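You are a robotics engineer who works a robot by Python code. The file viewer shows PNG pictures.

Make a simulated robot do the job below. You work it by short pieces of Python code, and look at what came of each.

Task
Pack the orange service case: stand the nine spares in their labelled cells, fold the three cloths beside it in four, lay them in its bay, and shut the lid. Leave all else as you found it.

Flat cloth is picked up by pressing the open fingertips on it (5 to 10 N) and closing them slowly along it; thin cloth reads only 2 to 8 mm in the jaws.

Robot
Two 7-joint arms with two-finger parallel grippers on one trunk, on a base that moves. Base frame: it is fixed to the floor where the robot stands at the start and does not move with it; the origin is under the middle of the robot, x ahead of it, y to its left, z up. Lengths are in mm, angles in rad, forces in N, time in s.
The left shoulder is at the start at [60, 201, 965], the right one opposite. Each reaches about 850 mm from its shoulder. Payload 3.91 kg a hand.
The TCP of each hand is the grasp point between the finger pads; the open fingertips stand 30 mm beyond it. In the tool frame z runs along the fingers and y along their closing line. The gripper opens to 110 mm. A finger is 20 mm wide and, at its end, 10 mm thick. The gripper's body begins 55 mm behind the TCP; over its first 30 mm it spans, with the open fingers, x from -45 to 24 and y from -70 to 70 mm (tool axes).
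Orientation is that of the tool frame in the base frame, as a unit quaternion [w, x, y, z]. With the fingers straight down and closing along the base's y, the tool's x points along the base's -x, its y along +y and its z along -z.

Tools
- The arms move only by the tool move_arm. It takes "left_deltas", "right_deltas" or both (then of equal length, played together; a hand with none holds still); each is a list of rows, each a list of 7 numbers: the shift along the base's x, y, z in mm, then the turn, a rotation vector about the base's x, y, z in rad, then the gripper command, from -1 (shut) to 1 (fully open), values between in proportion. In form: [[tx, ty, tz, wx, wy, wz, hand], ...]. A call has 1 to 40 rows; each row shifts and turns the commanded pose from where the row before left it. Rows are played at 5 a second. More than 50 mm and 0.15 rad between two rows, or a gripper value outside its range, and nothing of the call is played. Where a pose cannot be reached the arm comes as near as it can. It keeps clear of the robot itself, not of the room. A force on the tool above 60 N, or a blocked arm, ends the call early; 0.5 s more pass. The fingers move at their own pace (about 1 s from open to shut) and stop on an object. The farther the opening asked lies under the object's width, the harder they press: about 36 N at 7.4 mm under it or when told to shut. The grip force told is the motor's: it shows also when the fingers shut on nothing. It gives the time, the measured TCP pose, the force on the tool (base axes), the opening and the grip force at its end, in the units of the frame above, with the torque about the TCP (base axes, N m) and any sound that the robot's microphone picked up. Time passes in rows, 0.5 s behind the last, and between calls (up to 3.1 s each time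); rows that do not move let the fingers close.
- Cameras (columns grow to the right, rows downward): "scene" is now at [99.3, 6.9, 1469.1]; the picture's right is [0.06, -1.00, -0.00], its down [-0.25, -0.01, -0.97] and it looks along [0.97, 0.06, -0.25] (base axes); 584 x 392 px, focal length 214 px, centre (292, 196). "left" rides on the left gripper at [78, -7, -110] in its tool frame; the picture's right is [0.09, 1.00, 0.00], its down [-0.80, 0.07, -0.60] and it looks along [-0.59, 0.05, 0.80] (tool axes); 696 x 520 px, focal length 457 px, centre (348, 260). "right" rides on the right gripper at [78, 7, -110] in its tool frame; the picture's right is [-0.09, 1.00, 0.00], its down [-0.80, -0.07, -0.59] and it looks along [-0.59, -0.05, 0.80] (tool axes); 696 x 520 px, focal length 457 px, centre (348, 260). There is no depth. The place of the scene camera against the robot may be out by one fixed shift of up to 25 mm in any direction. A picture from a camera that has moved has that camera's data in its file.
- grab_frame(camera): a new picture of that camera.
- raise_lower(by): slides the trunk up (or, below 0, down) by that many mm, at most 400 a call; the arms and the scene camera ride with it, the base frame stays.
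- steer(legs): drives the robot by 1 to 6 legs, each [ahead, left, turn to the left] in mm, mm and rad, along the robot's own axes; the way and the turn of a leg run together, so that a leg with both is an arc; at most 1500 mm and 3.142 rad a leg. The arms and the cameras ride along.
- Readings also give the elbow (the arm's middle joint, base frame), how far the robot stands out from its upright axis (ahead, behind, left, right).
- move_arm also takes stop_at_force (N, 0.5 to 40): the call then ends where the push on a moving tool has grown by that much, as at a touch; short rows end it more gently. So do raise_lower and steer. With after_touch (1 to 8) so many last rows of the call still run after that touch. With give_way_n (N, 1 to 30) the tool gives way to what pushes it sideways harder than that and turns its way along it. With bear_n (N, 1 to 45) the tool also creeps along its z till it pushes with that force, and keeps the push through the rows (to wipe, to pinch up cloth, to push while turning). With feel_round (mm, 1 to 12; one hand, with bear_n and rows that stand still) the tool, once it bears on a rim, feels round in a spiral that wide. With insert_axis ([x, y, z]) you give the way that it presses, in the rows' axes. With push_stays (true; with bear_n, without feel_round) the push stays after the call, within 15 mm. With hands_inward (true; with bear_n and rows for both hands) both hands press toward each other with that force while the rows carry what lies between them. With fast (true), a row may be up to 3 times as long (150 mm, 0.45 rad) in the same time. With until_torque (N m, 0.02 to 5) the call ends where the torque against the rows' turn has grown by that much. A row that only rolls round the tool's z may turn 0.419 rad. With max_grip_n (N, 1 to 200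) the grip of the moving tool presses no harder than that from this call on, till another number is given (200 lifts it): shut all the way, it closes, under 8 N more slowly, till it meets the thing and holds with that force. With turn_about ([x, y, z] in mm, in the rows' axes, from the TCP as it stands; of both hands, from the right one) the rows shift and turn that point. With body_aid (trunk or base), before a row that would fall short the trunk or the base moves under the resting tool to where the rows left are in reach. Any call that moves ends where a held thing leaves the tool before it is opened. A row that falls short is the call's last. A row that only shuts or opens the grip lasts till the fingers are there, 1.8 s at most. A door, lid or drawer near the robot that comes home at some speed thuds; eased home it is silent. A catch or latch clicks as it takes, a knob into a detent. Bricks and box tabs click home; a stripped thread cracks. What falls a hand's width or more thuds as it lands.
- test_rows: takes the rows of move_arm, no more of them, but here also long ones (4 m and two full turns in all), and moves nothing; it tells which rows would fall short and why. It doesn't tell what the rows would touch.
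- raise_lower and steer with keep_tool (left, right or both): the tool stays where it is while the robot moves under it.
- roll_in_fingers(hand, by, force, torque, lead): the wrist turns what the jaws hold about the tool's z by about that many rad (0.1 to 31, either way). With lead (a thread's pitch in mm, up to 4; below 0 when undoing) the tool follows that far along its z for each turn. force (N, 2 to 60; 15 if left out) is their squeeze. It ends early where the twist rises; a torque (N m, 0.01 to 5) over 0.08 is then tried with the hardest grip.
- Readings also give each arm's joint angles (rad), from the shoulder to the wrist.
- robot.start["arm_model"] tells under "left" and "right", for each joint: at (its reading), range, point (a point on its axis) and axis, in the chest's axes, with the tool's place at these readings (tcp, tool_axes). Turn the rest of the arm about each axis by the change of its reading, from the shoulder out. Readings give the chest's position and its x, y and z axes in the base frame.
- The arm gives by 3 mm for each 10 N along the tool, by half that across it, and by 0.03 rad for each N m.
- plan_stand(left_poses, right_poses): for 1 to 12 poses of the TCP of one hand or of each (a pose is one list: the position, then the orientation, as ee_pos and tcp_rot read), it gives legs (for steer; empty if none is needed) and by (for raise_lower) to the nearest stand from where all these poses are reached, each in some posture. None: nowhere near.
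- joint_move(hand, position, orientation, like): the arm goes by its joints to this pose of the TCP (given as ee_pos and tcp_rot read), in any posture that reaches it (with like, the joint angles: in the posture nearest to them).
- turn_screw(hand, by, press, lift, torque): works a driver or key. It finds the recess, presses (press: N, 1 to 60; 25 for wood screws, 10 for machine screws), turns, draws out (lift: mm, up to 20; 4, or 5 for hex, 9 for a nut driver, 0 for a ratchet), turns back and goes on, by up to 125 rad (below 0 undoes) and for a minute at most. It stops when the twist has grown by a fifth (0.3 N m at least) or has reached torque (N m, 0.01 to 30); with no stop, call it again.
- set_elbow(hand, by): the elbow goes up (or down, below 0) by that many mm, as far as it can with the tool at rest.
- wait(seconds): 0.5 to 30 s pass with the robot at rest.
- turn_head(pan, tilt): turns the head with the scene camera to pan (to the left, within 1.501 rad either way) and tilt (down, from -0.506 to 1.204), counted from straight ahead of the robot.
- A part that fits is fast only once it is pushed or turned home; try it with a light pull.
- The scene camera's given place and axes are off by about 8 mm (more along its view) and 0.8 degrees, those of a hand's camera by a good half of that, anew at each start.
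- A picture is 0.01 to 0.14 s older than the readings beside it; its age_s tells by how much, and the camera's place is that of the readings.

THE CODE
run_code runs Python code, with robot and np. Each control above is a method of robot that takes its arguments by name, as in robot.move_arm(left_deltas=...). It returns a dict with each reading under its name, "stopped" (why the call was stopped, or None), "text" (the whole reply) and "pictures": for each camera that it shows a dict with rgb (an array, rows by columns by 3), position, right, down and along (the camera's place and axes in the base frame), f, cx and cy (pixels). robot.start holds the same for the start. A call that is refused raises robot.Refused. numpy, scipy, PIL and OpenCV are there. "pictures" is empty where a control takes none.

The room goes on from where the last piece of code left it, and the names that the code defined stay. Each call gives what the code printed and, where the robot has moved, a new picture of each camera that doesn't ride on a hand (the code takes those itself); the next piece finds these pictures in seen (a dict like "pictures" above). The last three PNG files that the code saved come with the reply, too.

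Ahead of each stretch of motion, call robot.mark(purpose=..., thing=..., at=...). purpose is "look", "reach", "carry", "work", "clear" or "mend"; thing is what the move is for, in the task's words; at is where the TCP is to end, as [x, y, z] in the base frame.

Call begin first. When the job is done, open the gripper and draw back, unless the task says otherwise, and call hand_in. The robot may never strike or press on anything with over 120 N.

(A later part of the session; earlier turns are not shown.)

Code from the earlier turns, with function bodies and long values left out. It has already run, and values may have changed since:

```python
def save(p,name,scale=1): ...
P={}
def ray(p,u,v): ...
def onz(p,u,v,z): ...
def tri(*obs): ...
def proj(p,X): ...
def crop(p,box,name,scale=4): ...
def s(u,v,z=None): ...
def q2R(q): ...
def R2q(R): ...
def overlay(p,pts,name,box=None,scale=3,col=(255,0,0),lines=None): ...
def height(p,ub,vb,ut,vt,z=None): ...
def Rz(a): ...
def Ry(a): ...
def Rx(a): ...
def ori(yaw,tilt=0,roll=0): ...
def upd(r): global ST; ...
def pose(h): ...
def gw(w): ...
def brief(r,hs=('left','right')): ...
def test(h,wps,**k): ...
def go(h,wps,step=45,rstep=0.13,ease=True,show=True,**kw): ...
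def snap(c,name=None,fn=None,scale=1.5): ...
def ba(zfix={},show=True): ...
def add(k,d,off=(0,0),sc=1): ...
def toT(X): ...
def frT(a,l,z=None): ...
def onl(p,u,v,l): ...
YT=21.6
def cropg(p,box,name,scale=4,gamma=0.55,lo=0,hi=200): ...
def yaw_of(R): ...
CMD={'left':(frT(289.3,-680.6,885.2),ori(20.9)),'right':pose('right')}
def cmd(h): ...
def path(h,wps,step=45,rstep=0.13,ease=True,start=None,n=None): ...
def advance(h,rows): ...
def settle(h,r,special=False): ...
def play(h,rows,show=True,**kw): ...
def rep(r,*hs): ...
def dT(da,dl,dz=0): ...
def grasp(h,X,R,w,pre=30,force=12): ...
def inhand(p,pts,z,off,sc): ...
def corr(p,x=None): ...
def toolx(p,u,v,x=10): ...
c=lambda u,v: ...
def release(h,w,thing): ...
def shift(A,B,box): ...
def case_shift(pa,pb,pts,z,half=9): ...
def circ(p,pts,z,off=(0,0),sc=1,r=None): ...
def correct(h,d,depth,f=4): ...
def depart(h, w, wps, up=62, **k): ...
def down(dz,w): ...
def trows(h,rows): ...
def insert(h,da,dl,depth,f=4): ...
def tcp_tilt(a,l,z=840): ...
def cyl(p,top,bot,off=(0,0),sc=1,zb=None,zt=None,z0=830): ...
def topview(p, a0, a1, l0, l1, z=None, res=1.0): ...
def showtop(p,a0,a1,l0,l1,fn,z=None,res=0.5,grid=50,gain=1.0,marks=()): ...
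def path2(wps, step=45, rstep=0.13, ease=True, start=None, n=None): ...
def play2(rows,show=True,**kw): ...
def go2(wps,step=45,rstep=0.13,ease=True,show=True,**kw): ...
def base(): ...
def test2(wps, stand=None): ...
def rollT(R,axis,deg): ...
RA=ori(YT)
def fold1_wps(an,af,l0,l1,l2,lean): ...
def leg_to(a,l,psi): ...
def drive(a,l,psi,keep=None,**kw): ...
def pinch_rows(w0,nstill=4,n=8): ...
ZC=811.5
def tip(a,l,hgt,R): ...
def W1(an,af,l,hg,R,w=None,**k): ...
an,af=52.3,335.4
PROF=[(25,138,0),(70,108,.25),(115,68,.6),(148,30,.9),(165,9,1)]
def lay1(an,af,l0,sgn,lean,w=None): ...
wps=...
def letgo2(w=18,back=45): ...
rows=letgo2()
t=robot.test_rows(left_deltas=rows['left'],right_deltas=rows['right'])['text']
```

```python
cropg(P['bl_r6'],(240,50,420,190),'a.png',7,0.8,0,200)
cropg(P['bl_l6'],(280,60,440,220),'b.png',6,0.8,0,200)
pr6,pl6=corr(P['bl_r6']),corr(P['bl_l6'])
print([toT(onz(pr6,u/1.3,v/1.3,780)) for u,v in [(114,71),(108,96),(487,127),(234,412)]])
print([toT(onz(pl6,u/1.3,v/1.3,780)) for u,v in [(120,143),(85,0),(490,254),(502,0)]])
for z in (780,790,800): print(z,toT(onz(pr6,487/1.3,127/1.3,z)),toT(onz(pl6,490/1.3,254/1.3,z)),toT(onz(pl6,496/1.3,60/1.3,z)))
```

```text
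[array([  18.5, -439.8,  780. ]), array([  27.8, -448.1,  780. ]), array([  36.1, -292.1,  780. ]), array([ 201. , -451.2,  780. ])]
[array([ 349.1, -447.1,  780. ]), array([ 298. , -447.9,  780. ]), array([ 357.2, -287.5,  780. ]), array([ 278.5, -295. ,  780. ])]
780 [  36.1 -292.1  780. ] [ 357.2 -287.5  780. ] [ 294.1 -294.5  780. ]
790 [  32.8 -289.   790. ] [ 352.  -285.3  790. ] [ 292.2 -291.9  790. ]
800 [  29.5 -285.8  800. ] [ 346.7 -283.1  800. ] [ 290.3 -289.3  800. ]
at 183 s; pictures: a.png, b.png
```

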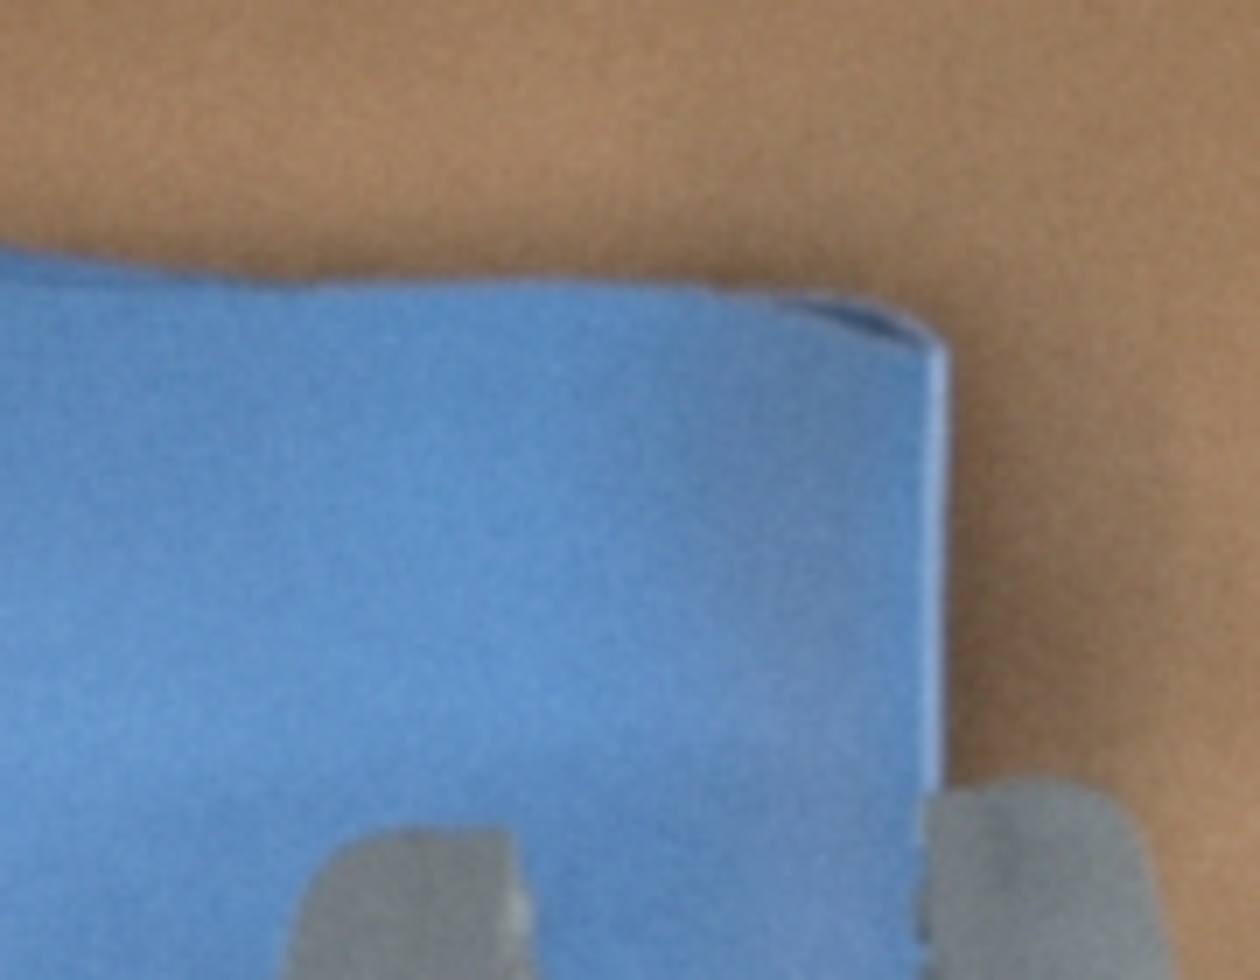

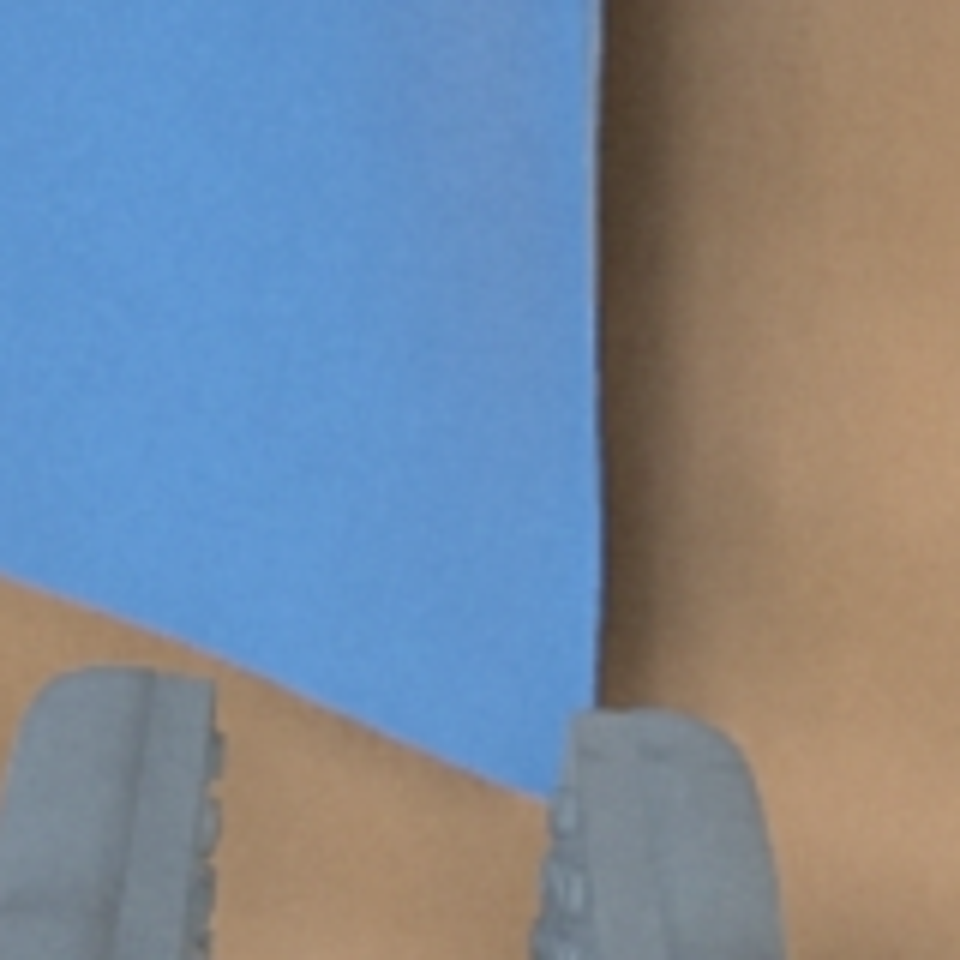

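```python
def RL2(lean=8): return ori(YT-90,lean)
def RR2(lean=8): return ori(YT+90,lean)
def W2(a,ll,lr,hg,roll=0,w=None,lean=8,**k):
    A,B=rollT(RL2(lean),'l',roll),rollT(RR2(lean),'l',roll)
    return dict(left=(tip(a,ll,hg,A),A,w),right=(tip(a,lr,hg,B),B,w),**k)
def t2(rows): return robot.test_rows(left_deltas=rows['left'][:40],right_deltas=rows['right'][:40])['text']
ll,lr=-312,-410
robot.mark(purpose="reach",thing="blue cloth",at=tip(189,lr,0,RR2()).round().tolist())
wps=[dict(left=(frT(305,-255,890),ori(YT-35,5),30),right=(frT(85,-420,900),ori(YT+40,3),30)),
     dict(left=(tip(215,-290,55,RL2()),ori(YT-80,8),40),right=(tip(170,-430,55,RR2()),ori(YT+82,8),40)),
     W2(189,ll,lr,28,w=40),W2(189,ll,lr,6,step=18)]
rows=path2(wps); t=t2(rows); print(len(rows['left']),t)
print(test2(wps+[W2(189,ll,lr,0),W2(189,ll,lr,240)]))
```

```text
16 every row is in reach
every row is in reach
at 183 s; pictures: scene
```

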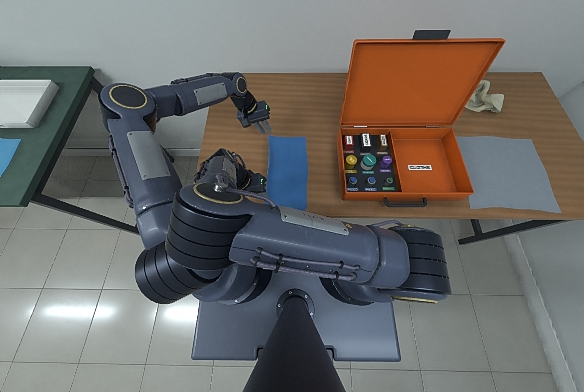

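```python
r=play2(rows)
snap('left','bl_l7','left.png',1.3); snap('right','bl_r7','right.png',1.3)
```

```text
left t 186.6 T [ 188.1 -308.   818.2] err [-0.7 -0.5  1. ] rot [ 0.4  0.3 -0. ] yawT -90.0 F [-0.1, -0.9, 0.6] w 40.3 g 0.0 stopped None
right t 186.6 T [ 187.2 -414.9  817.3] err [-1.4 -1.4  0.1] rot [-0.   0.2  0.1] yawT 90.1 F [0.0, -0.1, 0.2] w 38.2 g 0.1 stopped None
at 187 s; pictures: scene, left.png, right.png
```

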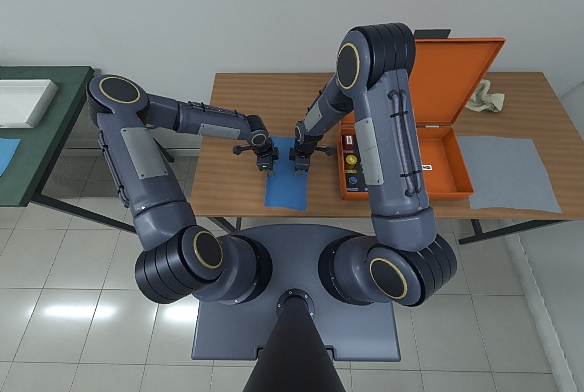

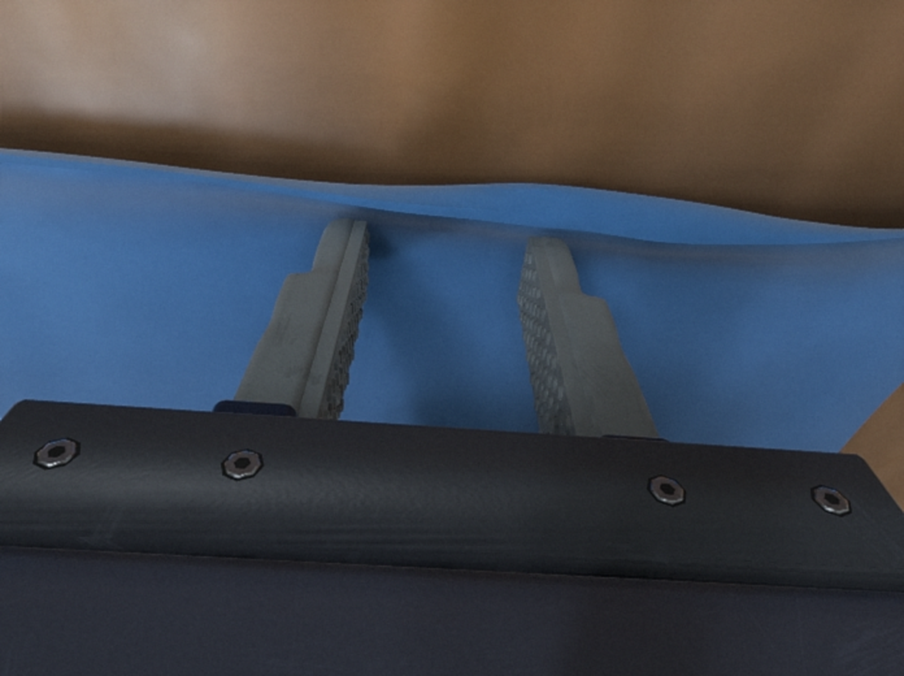

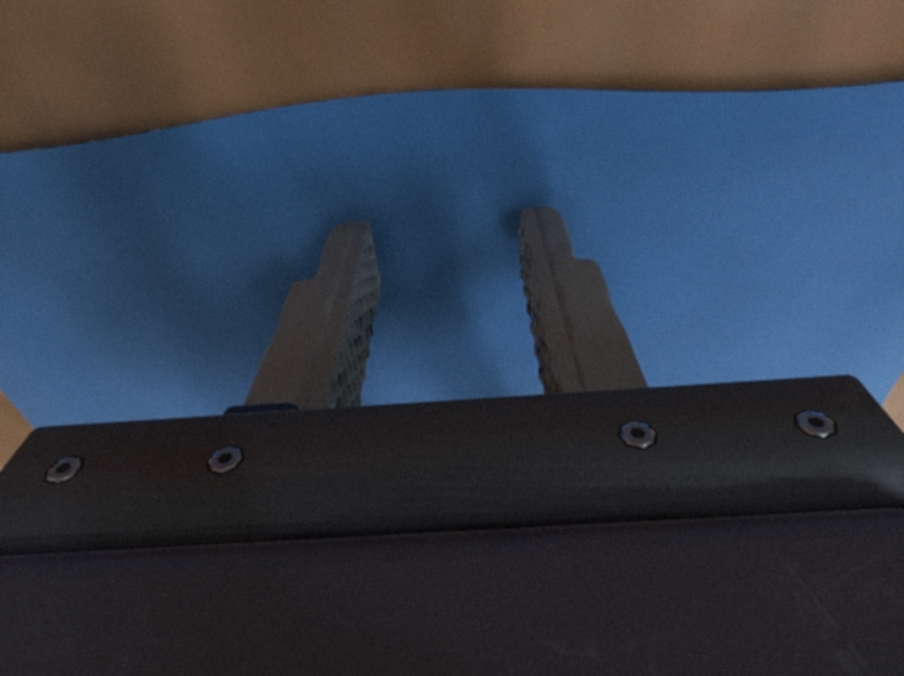

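```python
robot.mark(purpose="work",thing="blue cloth",at=tip(189,lr,0,RR2()).round().tolist())
pr=pinch_rows(40)
r=play2(dict(left=pr,right=pr),bear_n=8)
snap('left','bl_l8','left.png',1.5); snap('right','bl_r8','right.png',1.5)
```

```text
left t 192.6 T [ 189.1 -310.   812.5] err [0. 0. 0.] rot [0. 0. 0.] yawT -90.2 F [1.3, 0.0, 6.5] w 2.1 g 35.5 stopped None
right t 192.6 T [ 187.9 -413.9  813.5] err [0. 0. 0.] rot [0. 0. 0.] yawT 90.1 F [0.7, -0.4, 11.0] w 2.2 g 36.7 stopped None
at 193 s; pictures: scene, left.png, right.png
```

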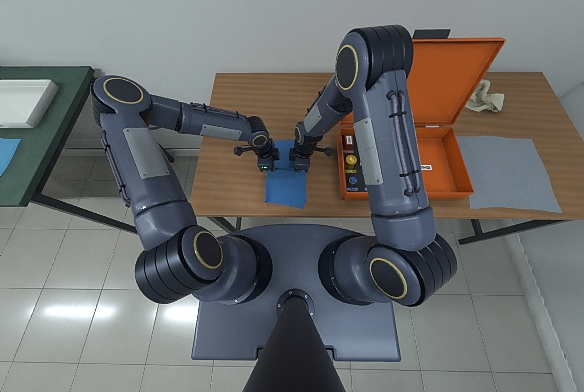

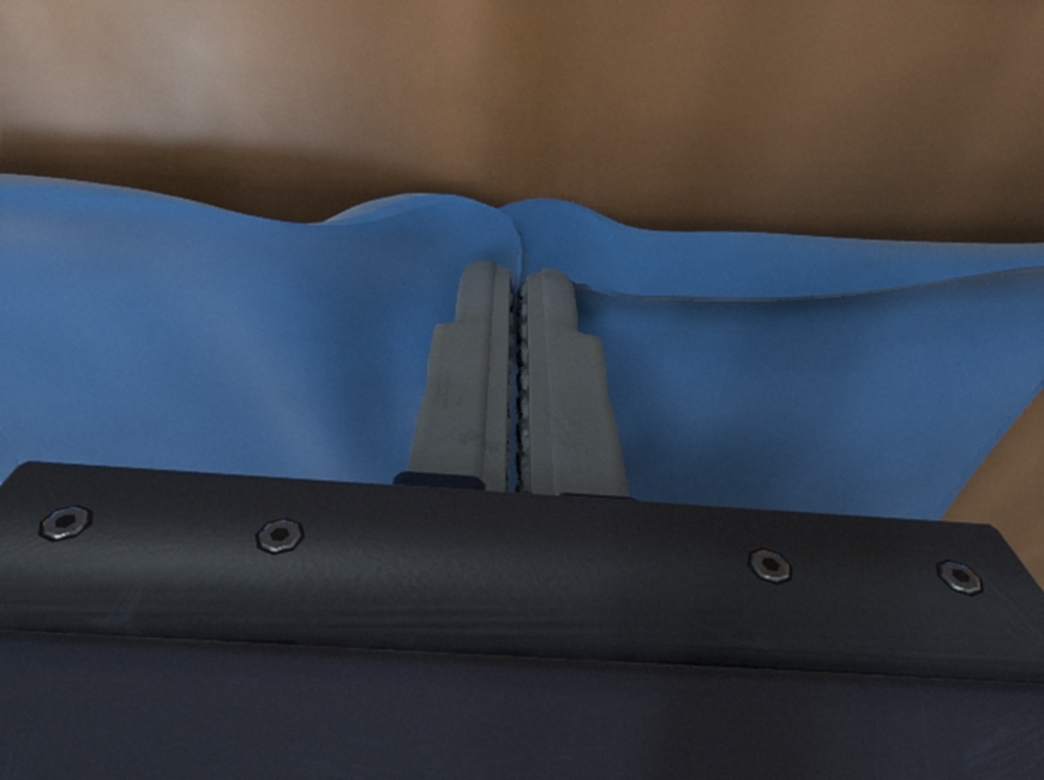

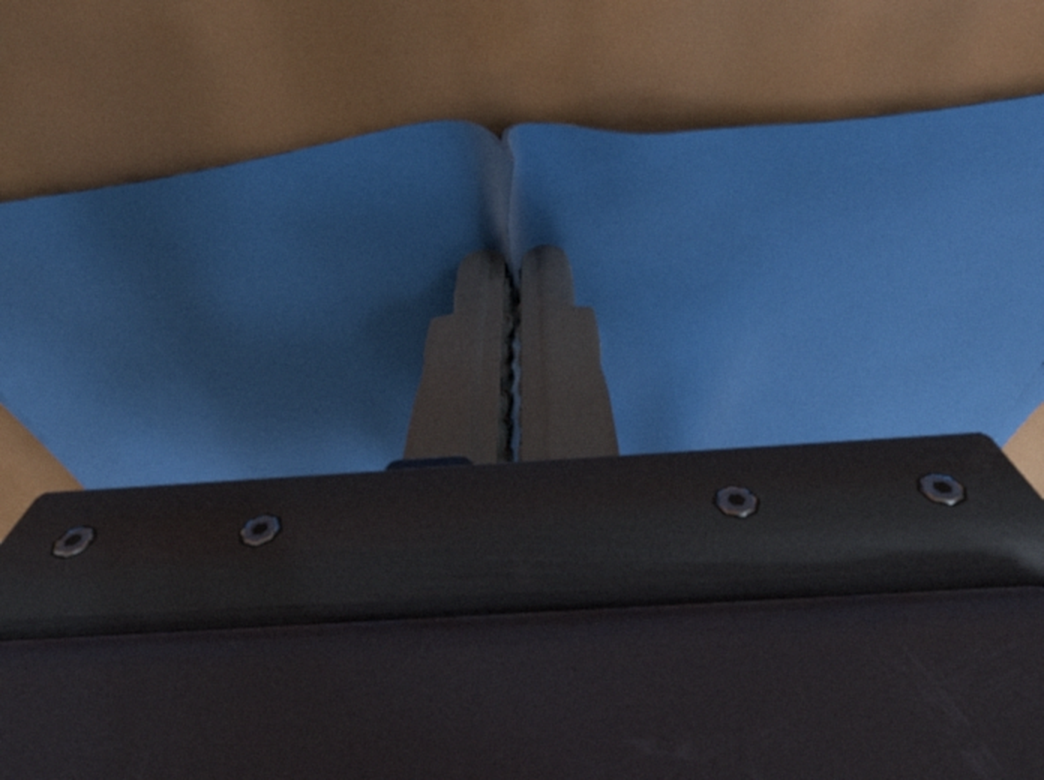

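```python
p=snap('scene','s8'); showtop(p,-20,400,-520,-220,'a.png',res=0.4,gain=1.3)
cropg(P['bl_r8'],(240,50,440,190),'b.png',7,0.8,0,160)
cropg(P['bl_l8'],(200,100,480,220),'c.png',5,0.8,0,160)
```

```text
at 193 s; pictures: a.png, b.png, c.png
```

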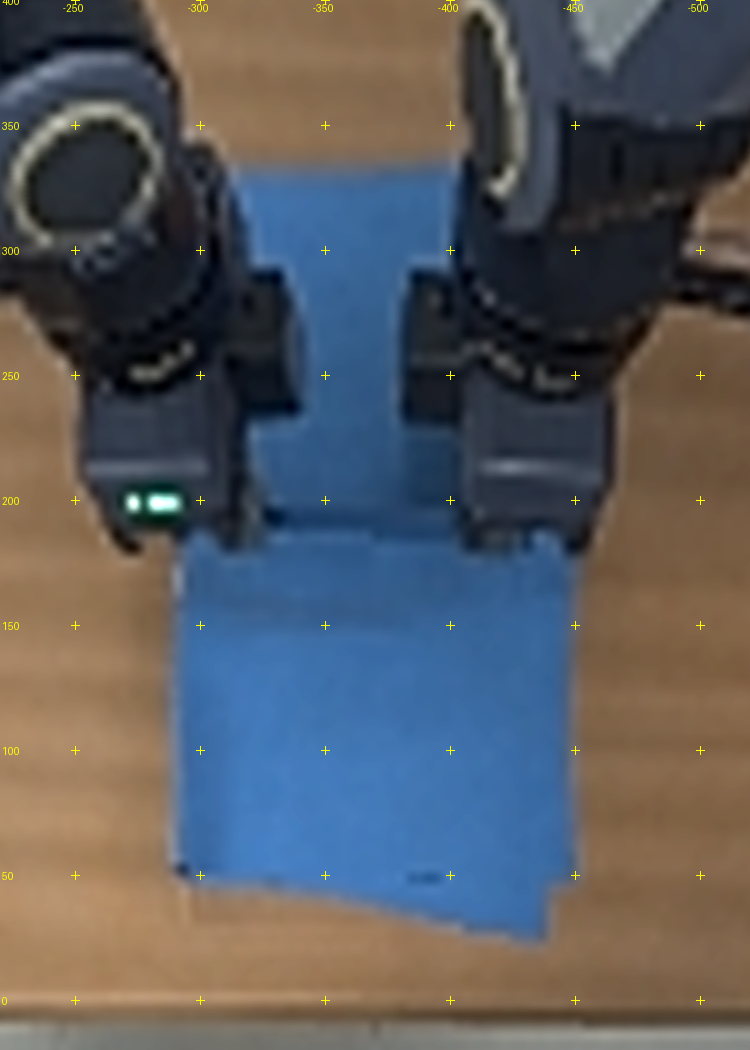

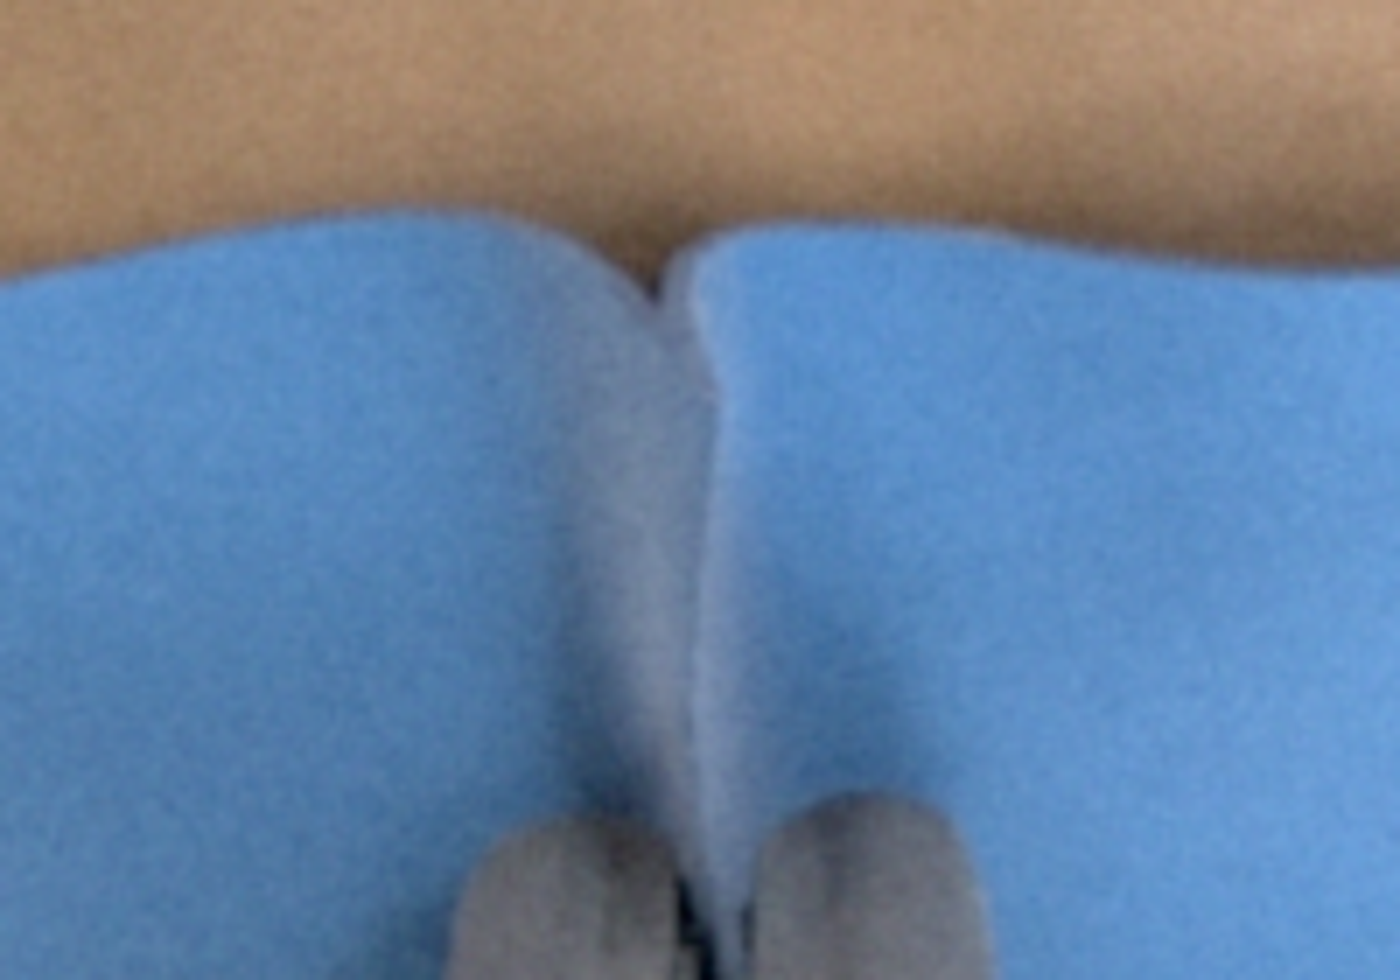

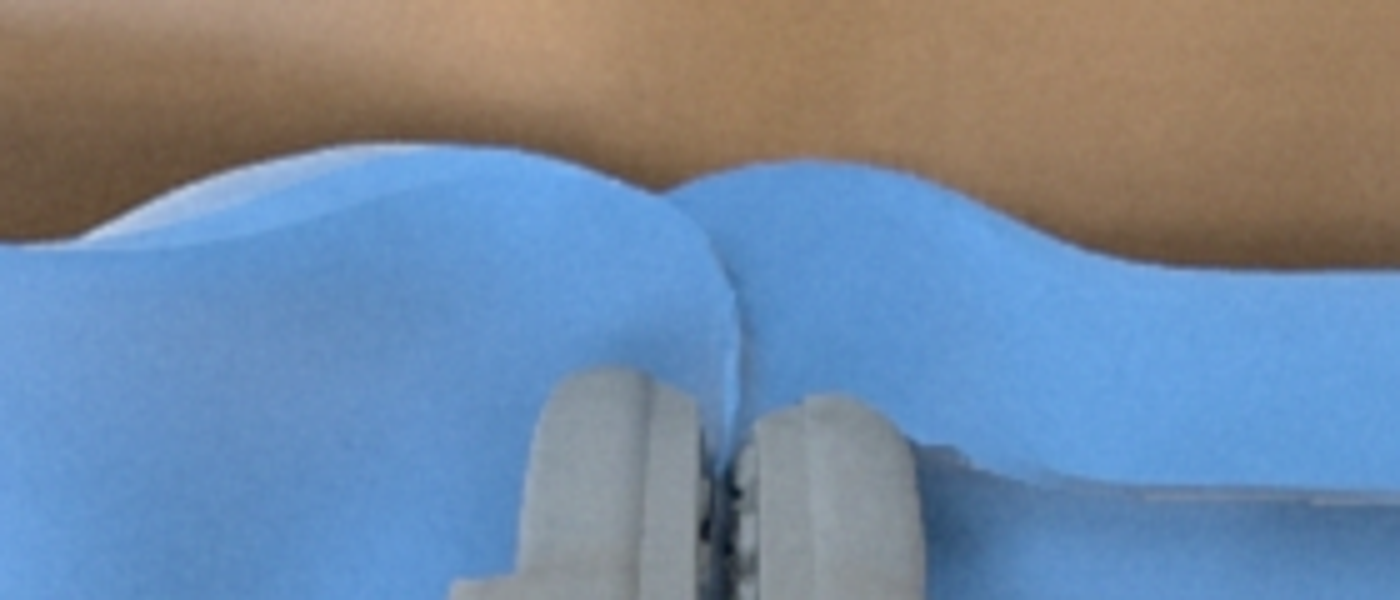

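```python
def unpress(*hs):
    # after a press the commanded pose lies some 3 mm under the measured one
    for h in hs: CMD[h]=(CMD[h][0]-[0,0,3.0],CMD[h][1])
unpress('left','right')
up=[[0,0,z,0,0,0,-1] for z in (6,12,15,12)]
r=play2(dict(left=up,right=up))
snap('left','bl_l9','left.png',1.5); p=snap('right','bl_r9'); cropg(p,(0,0,696,320),'right.png',2,0.8,0,170)
p=snap('scene','s9'); showtop(p,-20,400,-520,-220,'a.png',res=0.4,gain=1.3)
```

```text
left t 194.2 T [ 188.  -309.1  854.2] err [-1.3  0.4 -0.3] rot [-0.2  0.1 -0. ] yawT -90.2 F [0.2, -1.7, -0.2] w 2.1 g 36.1 stopped None
right t 194.2 T [ 187.1 -414.2  855.2] err [-0.7 -0.5 -0.3] rot [-0.   0.2 -0.1] yawT 90.0 F [-0.7, 1.2, 0.1] w 2.2 g 36.5 stopped None
at 194 s; pictures: scene, left.png, right.png, a.png
```

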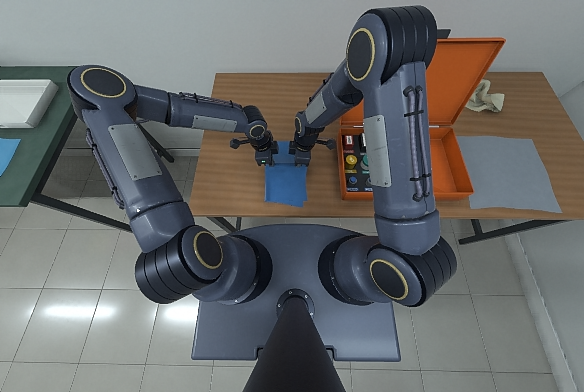

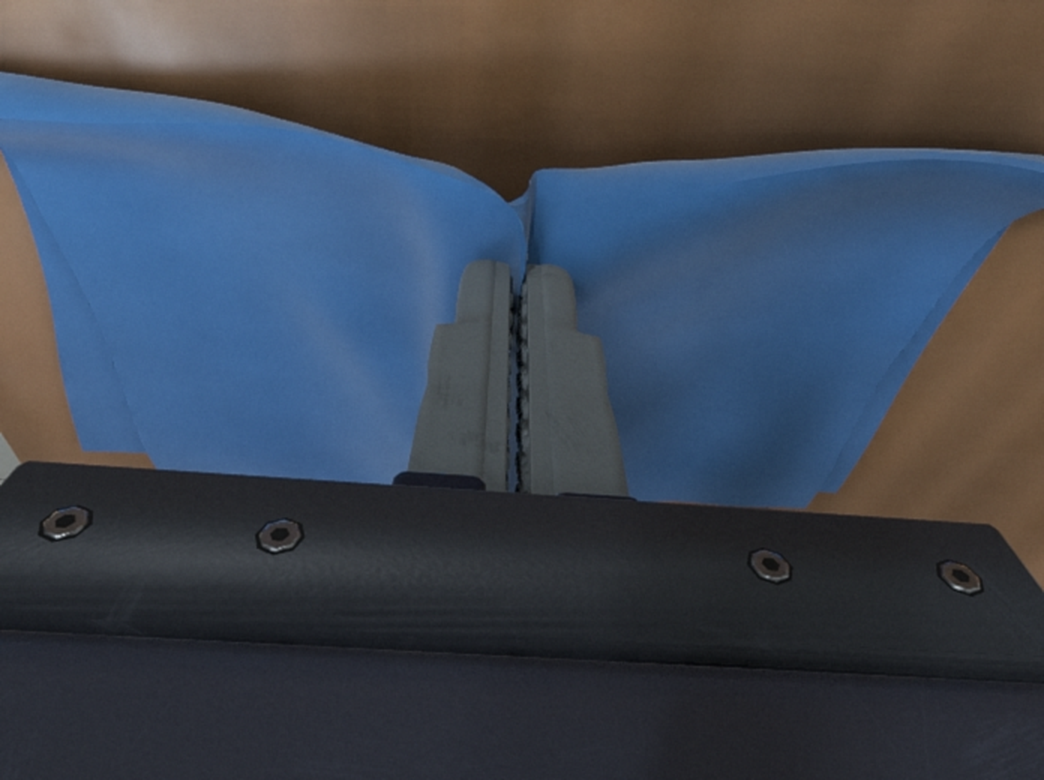

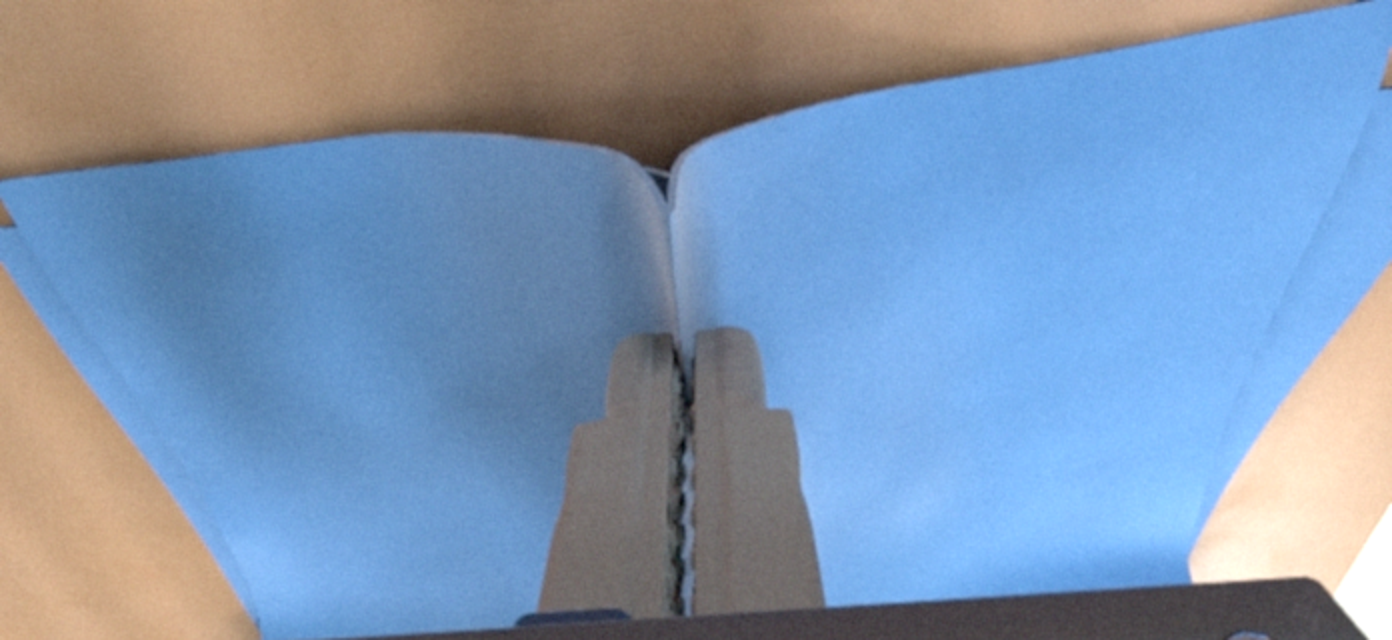

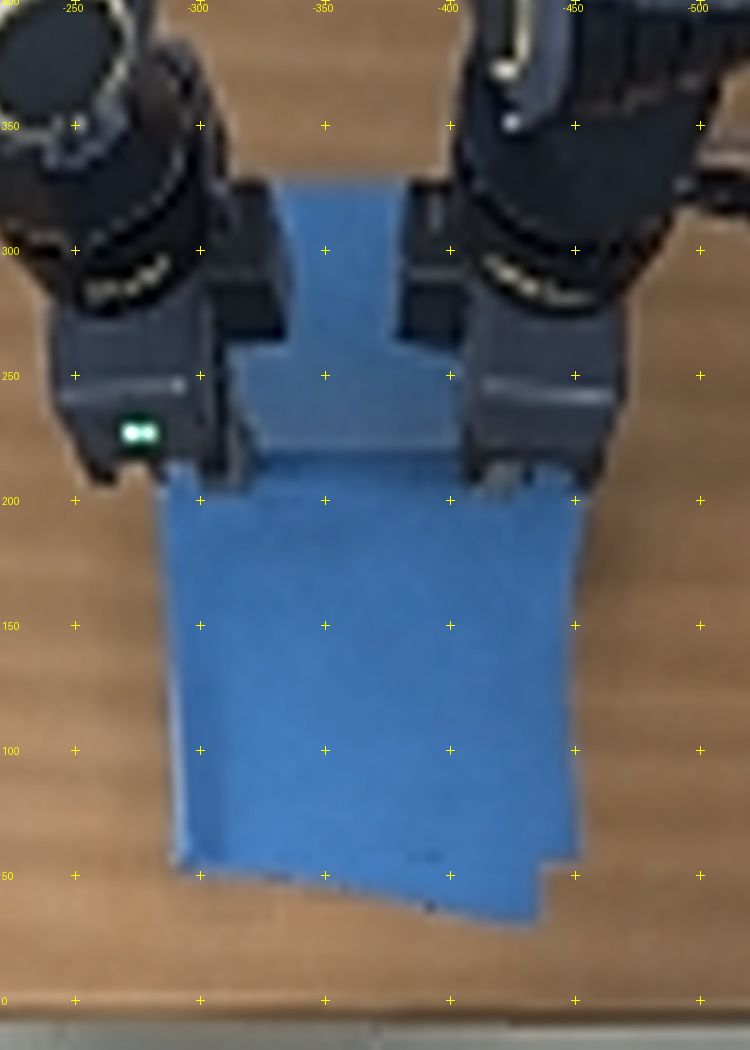

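```python
p=corr(P['bl_r9'])
for l in(-440,-432,-425,-415): print(l,toT(onl(p,660/2,174/2,l)))
print('top edge at gap',toT(onl(p,672/2,212/2,-453)), 'tip z',pose('right')[0][2]-30)
print('corners',[toT(onz(p,u/2,v/2,781)) for u,v in [(1392,0),(1382,88),(0,180),(14,226)]])
cropg(P['bl_r9'],(280,50,400,170),'a.png',9,0.7,0,150)
cropg(P['bl_l9'],(280,80,420,200),'b.png',9,0.7,0,150)
p=corr(P['bl_l9']); print([toT(onz(p,u/1.5,v/1.5,781)) for u,v in [(80,450),(150,455),(838,490),(815,495)]])
```

```text
-440 [ 189.1 -440.   808.9]
-432 [ 190.2 -432.   790.9]
-425 [ 191.1 -425.   775.1]
-415 [ 192.4 -415.   752.6]
top edge at gap [ 185.8 -453.   849.2] tip z 825.2
corners [array([  60.8, -447.1,  781. ]), array([  55.9, -431.9,  781. ]), array([ 318. , -437.8,  781. ]), array([ 321. , -428.5,  781. ])]
[array([  30.7, -431.5,  781. ]), array([  56.7, -431.7,  781. ]), array([ 326.3, -425.2,  781. ]), array([ 318.5, -429.3,  781. ])]
at 194 s; pictures: a.png, b.png
```

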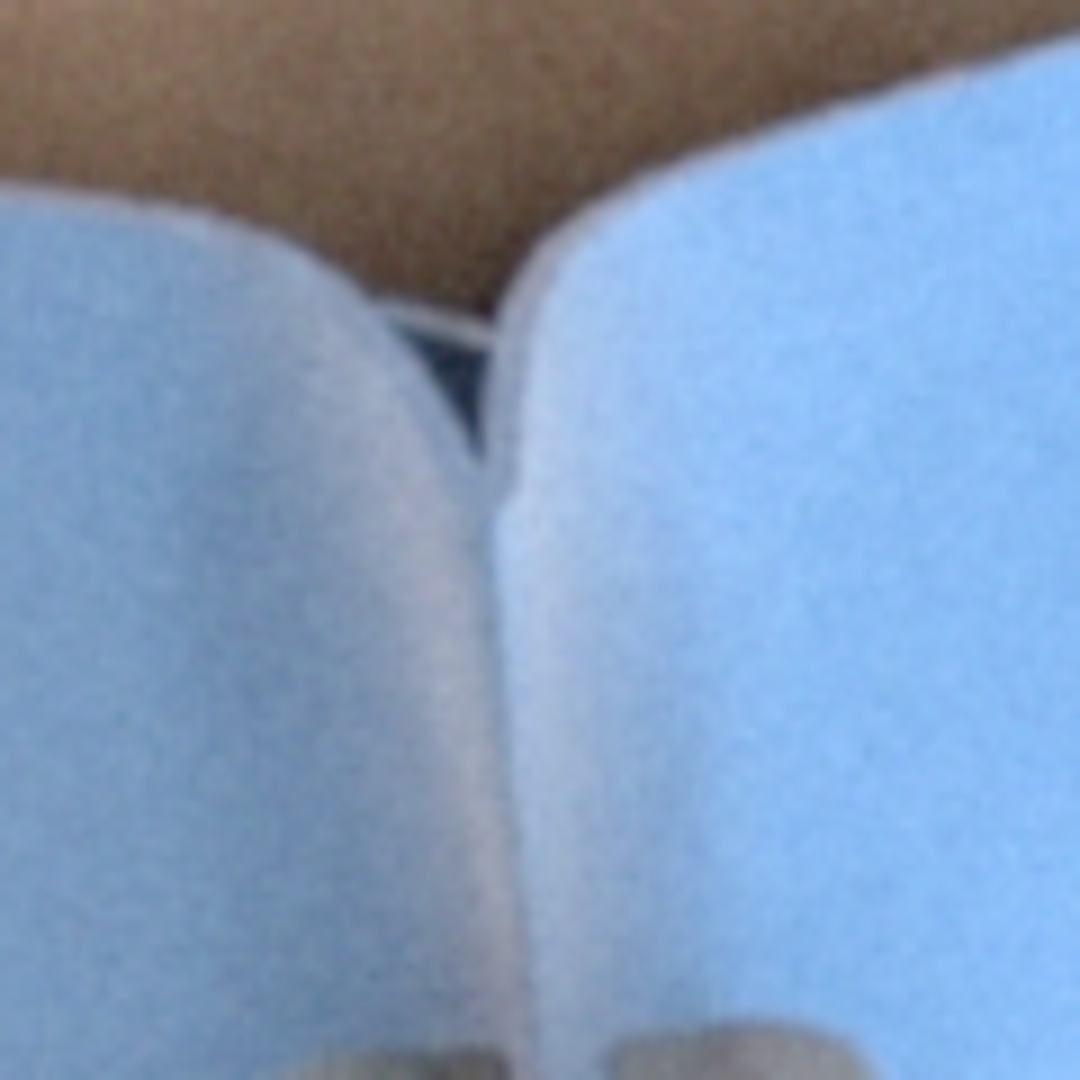

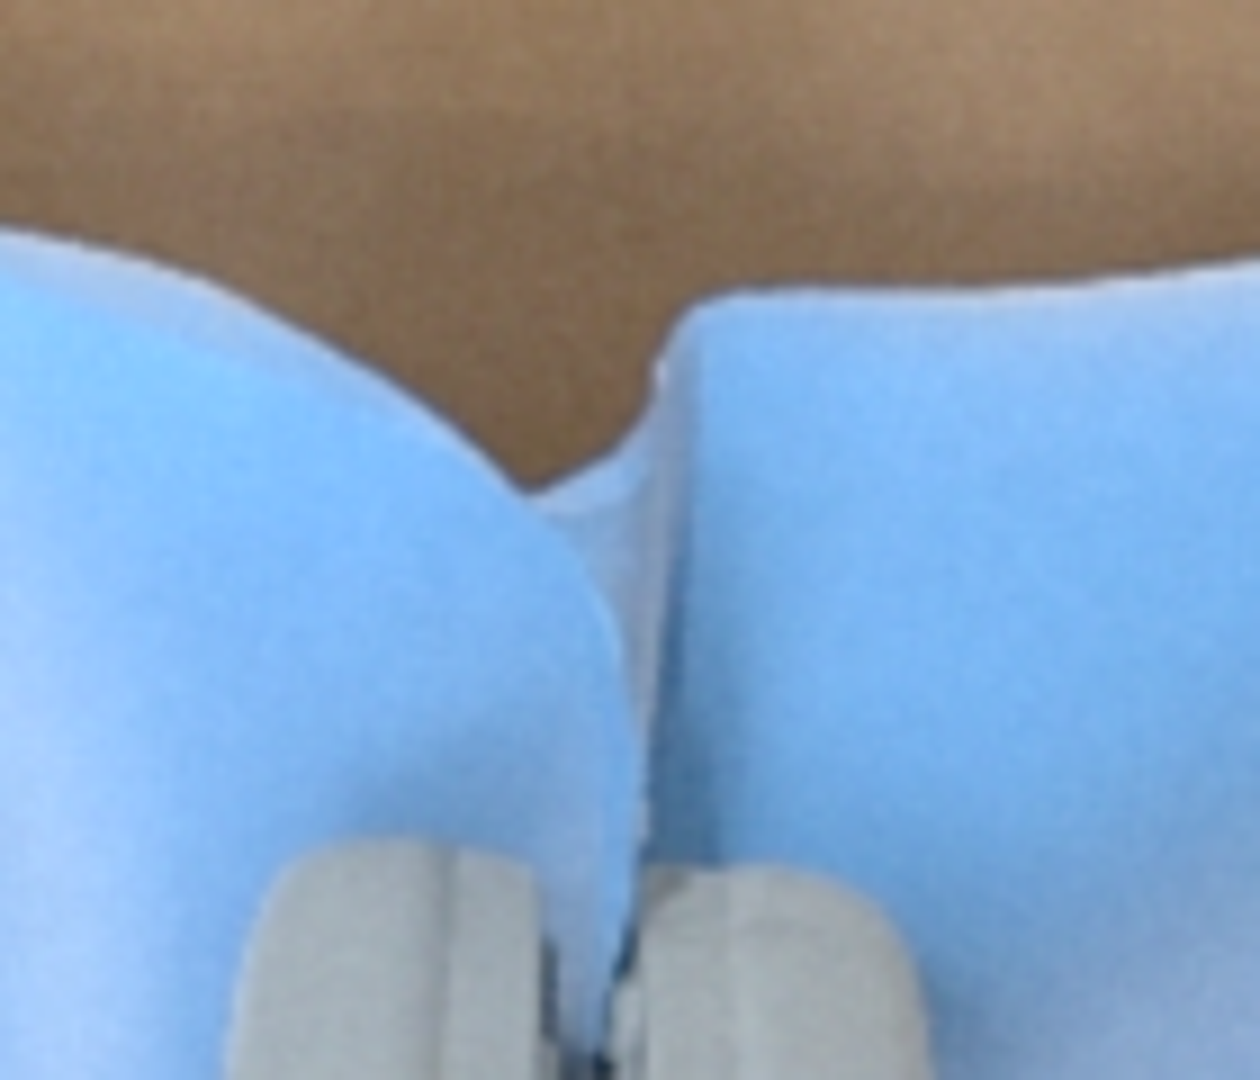

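```python
robot.mark(purpose="mend",thing="blue cloth",at=tip(189,lr,2,RR2()).round().tolist())
r=play('right',[[0,0,0,0,0,0,gw(30)],[0,0,0,0,0,0,gw(55)],[0,0,0,0,0,0,gw(80)]])
p=snap('right','bl_r10'); cropg(p,(0,0,696,320),'right.png',2,0.8,0,170)
p=snap('left','bl_l10'); cropg(p,(0,0,696,330),'left.png',2,0.8,0,170)
```

```text
right t 195.8 T [ 186.7 -413.9  855.1] err [-1.1 -0.4 -0.4] rot [-0.2  0.3 -0.1] yawT 90.0 F [0.0, -0.2, 0.1] w 80.2 g 0.2 stopped None
at 196 s; pictures: scene, right.png, left.png
```

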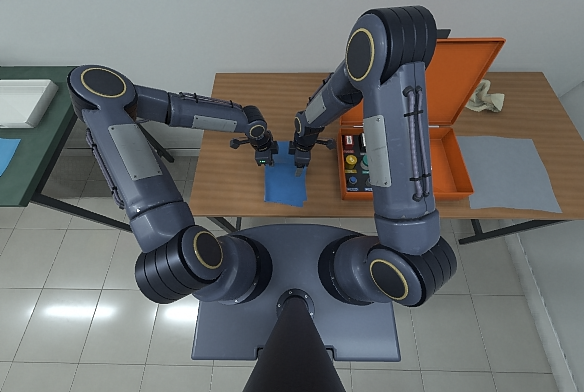

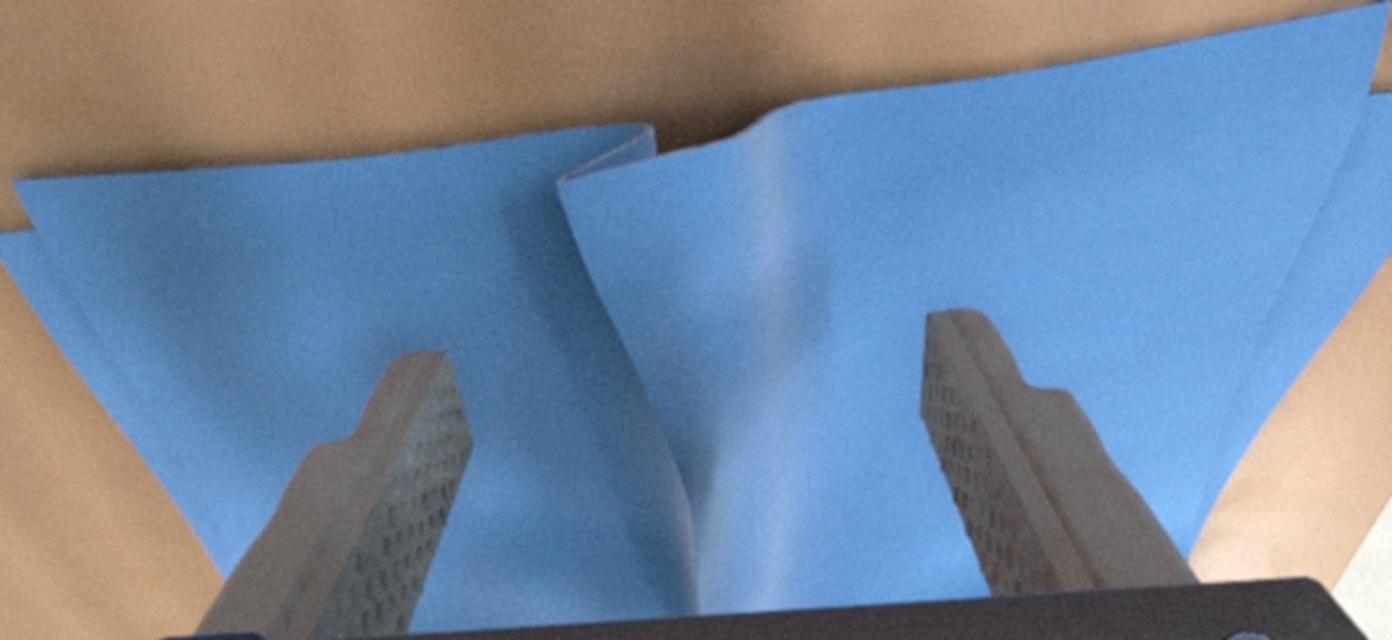

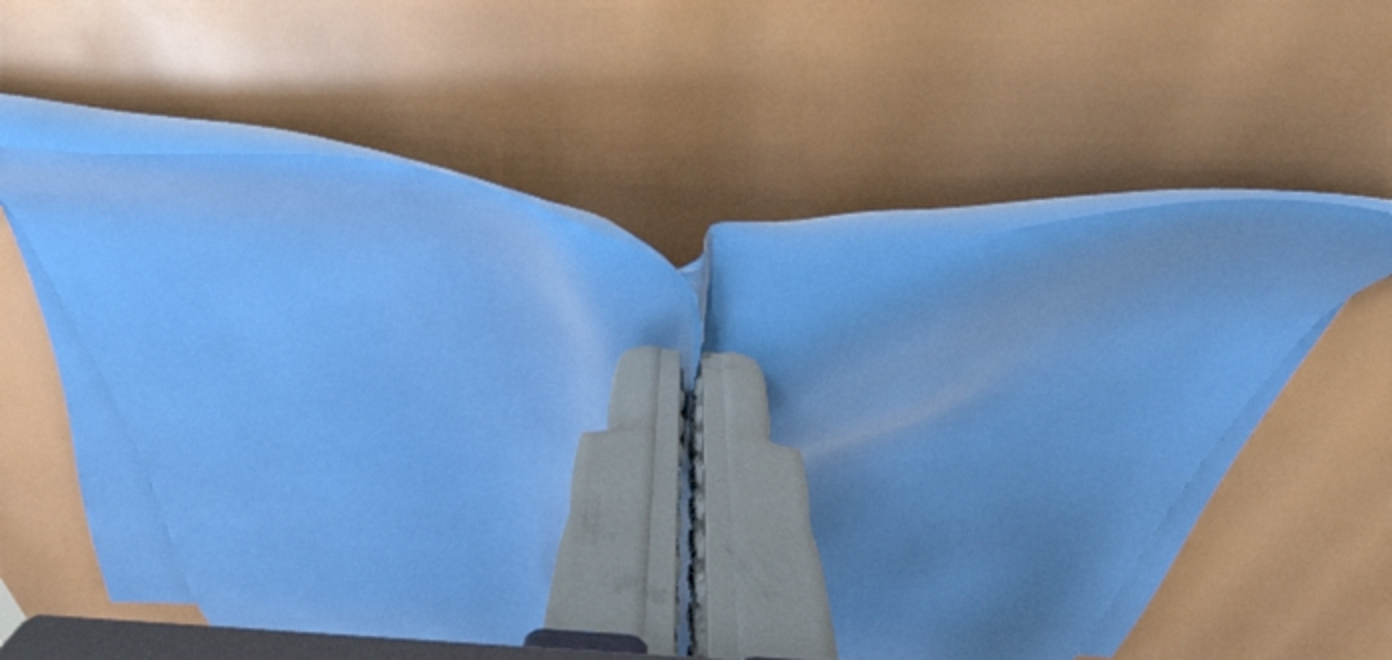

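```python
pc=corr(P['bl_r10'])
print('pleat tip',[toT(onl(pc,557/2,183/2,l)) for l in(-440,-448)],'arch foot',toT(onz(pc,800/2,100/2,782)),toT(onz(pc,655/2,125/2,782)))
Rr2=cmd('right')[1]
r=go('right',[(tip(185,lr,20,RR2()),RR2(),76),(tip(185,lr,5,RR2()),)],step=18)
p=snap('right','bl_r11'); cropg(p,(0,0,696,320),'a.png',2,0.8,0,170)
rows=[[0,0,0,0,0,0,gw(76)]]*3+[[0,0,0,0,0,0,gw(76+34*(i+1)/6)] for i in range(6)]
r=play('right',rows,bear_n=5)
p=snap('right','bl_r12'); cropg(p,(0,0,696,320),'right.png',2,0.8,0,170)
p=snap('left','bl_l12'); cropg(p,(0,0,696,330),'left.png',2,0.8,0,170)
```

```text
pleat tip [array([ 205.6, -440. ,  809.1]), array([ 202.5, -448. ,  827.2])] arch foot [ 163.  -439.5  782. ] [ 190.  -437.4  782. ]
right t 197.2 T [ 184.3 -414.3  816. ] err [-0.6 -0.4 -0.2] rot [-0.2  0.4  0. ] yawT 90.0 F [0.1, -0.3, 0.1] w 77.1 g 0.1 stopped None
right t 205.2 T [ 184.9 -413.7  813.9] err [0. 0. 0.] rot [0. 0. 0.] yawT 90.0 F [-0.3, -0.3, 4.2] w 109.3 g 0.1 stopped None
at 205 s; pictures: scene, a.png, right.png, left.png
```

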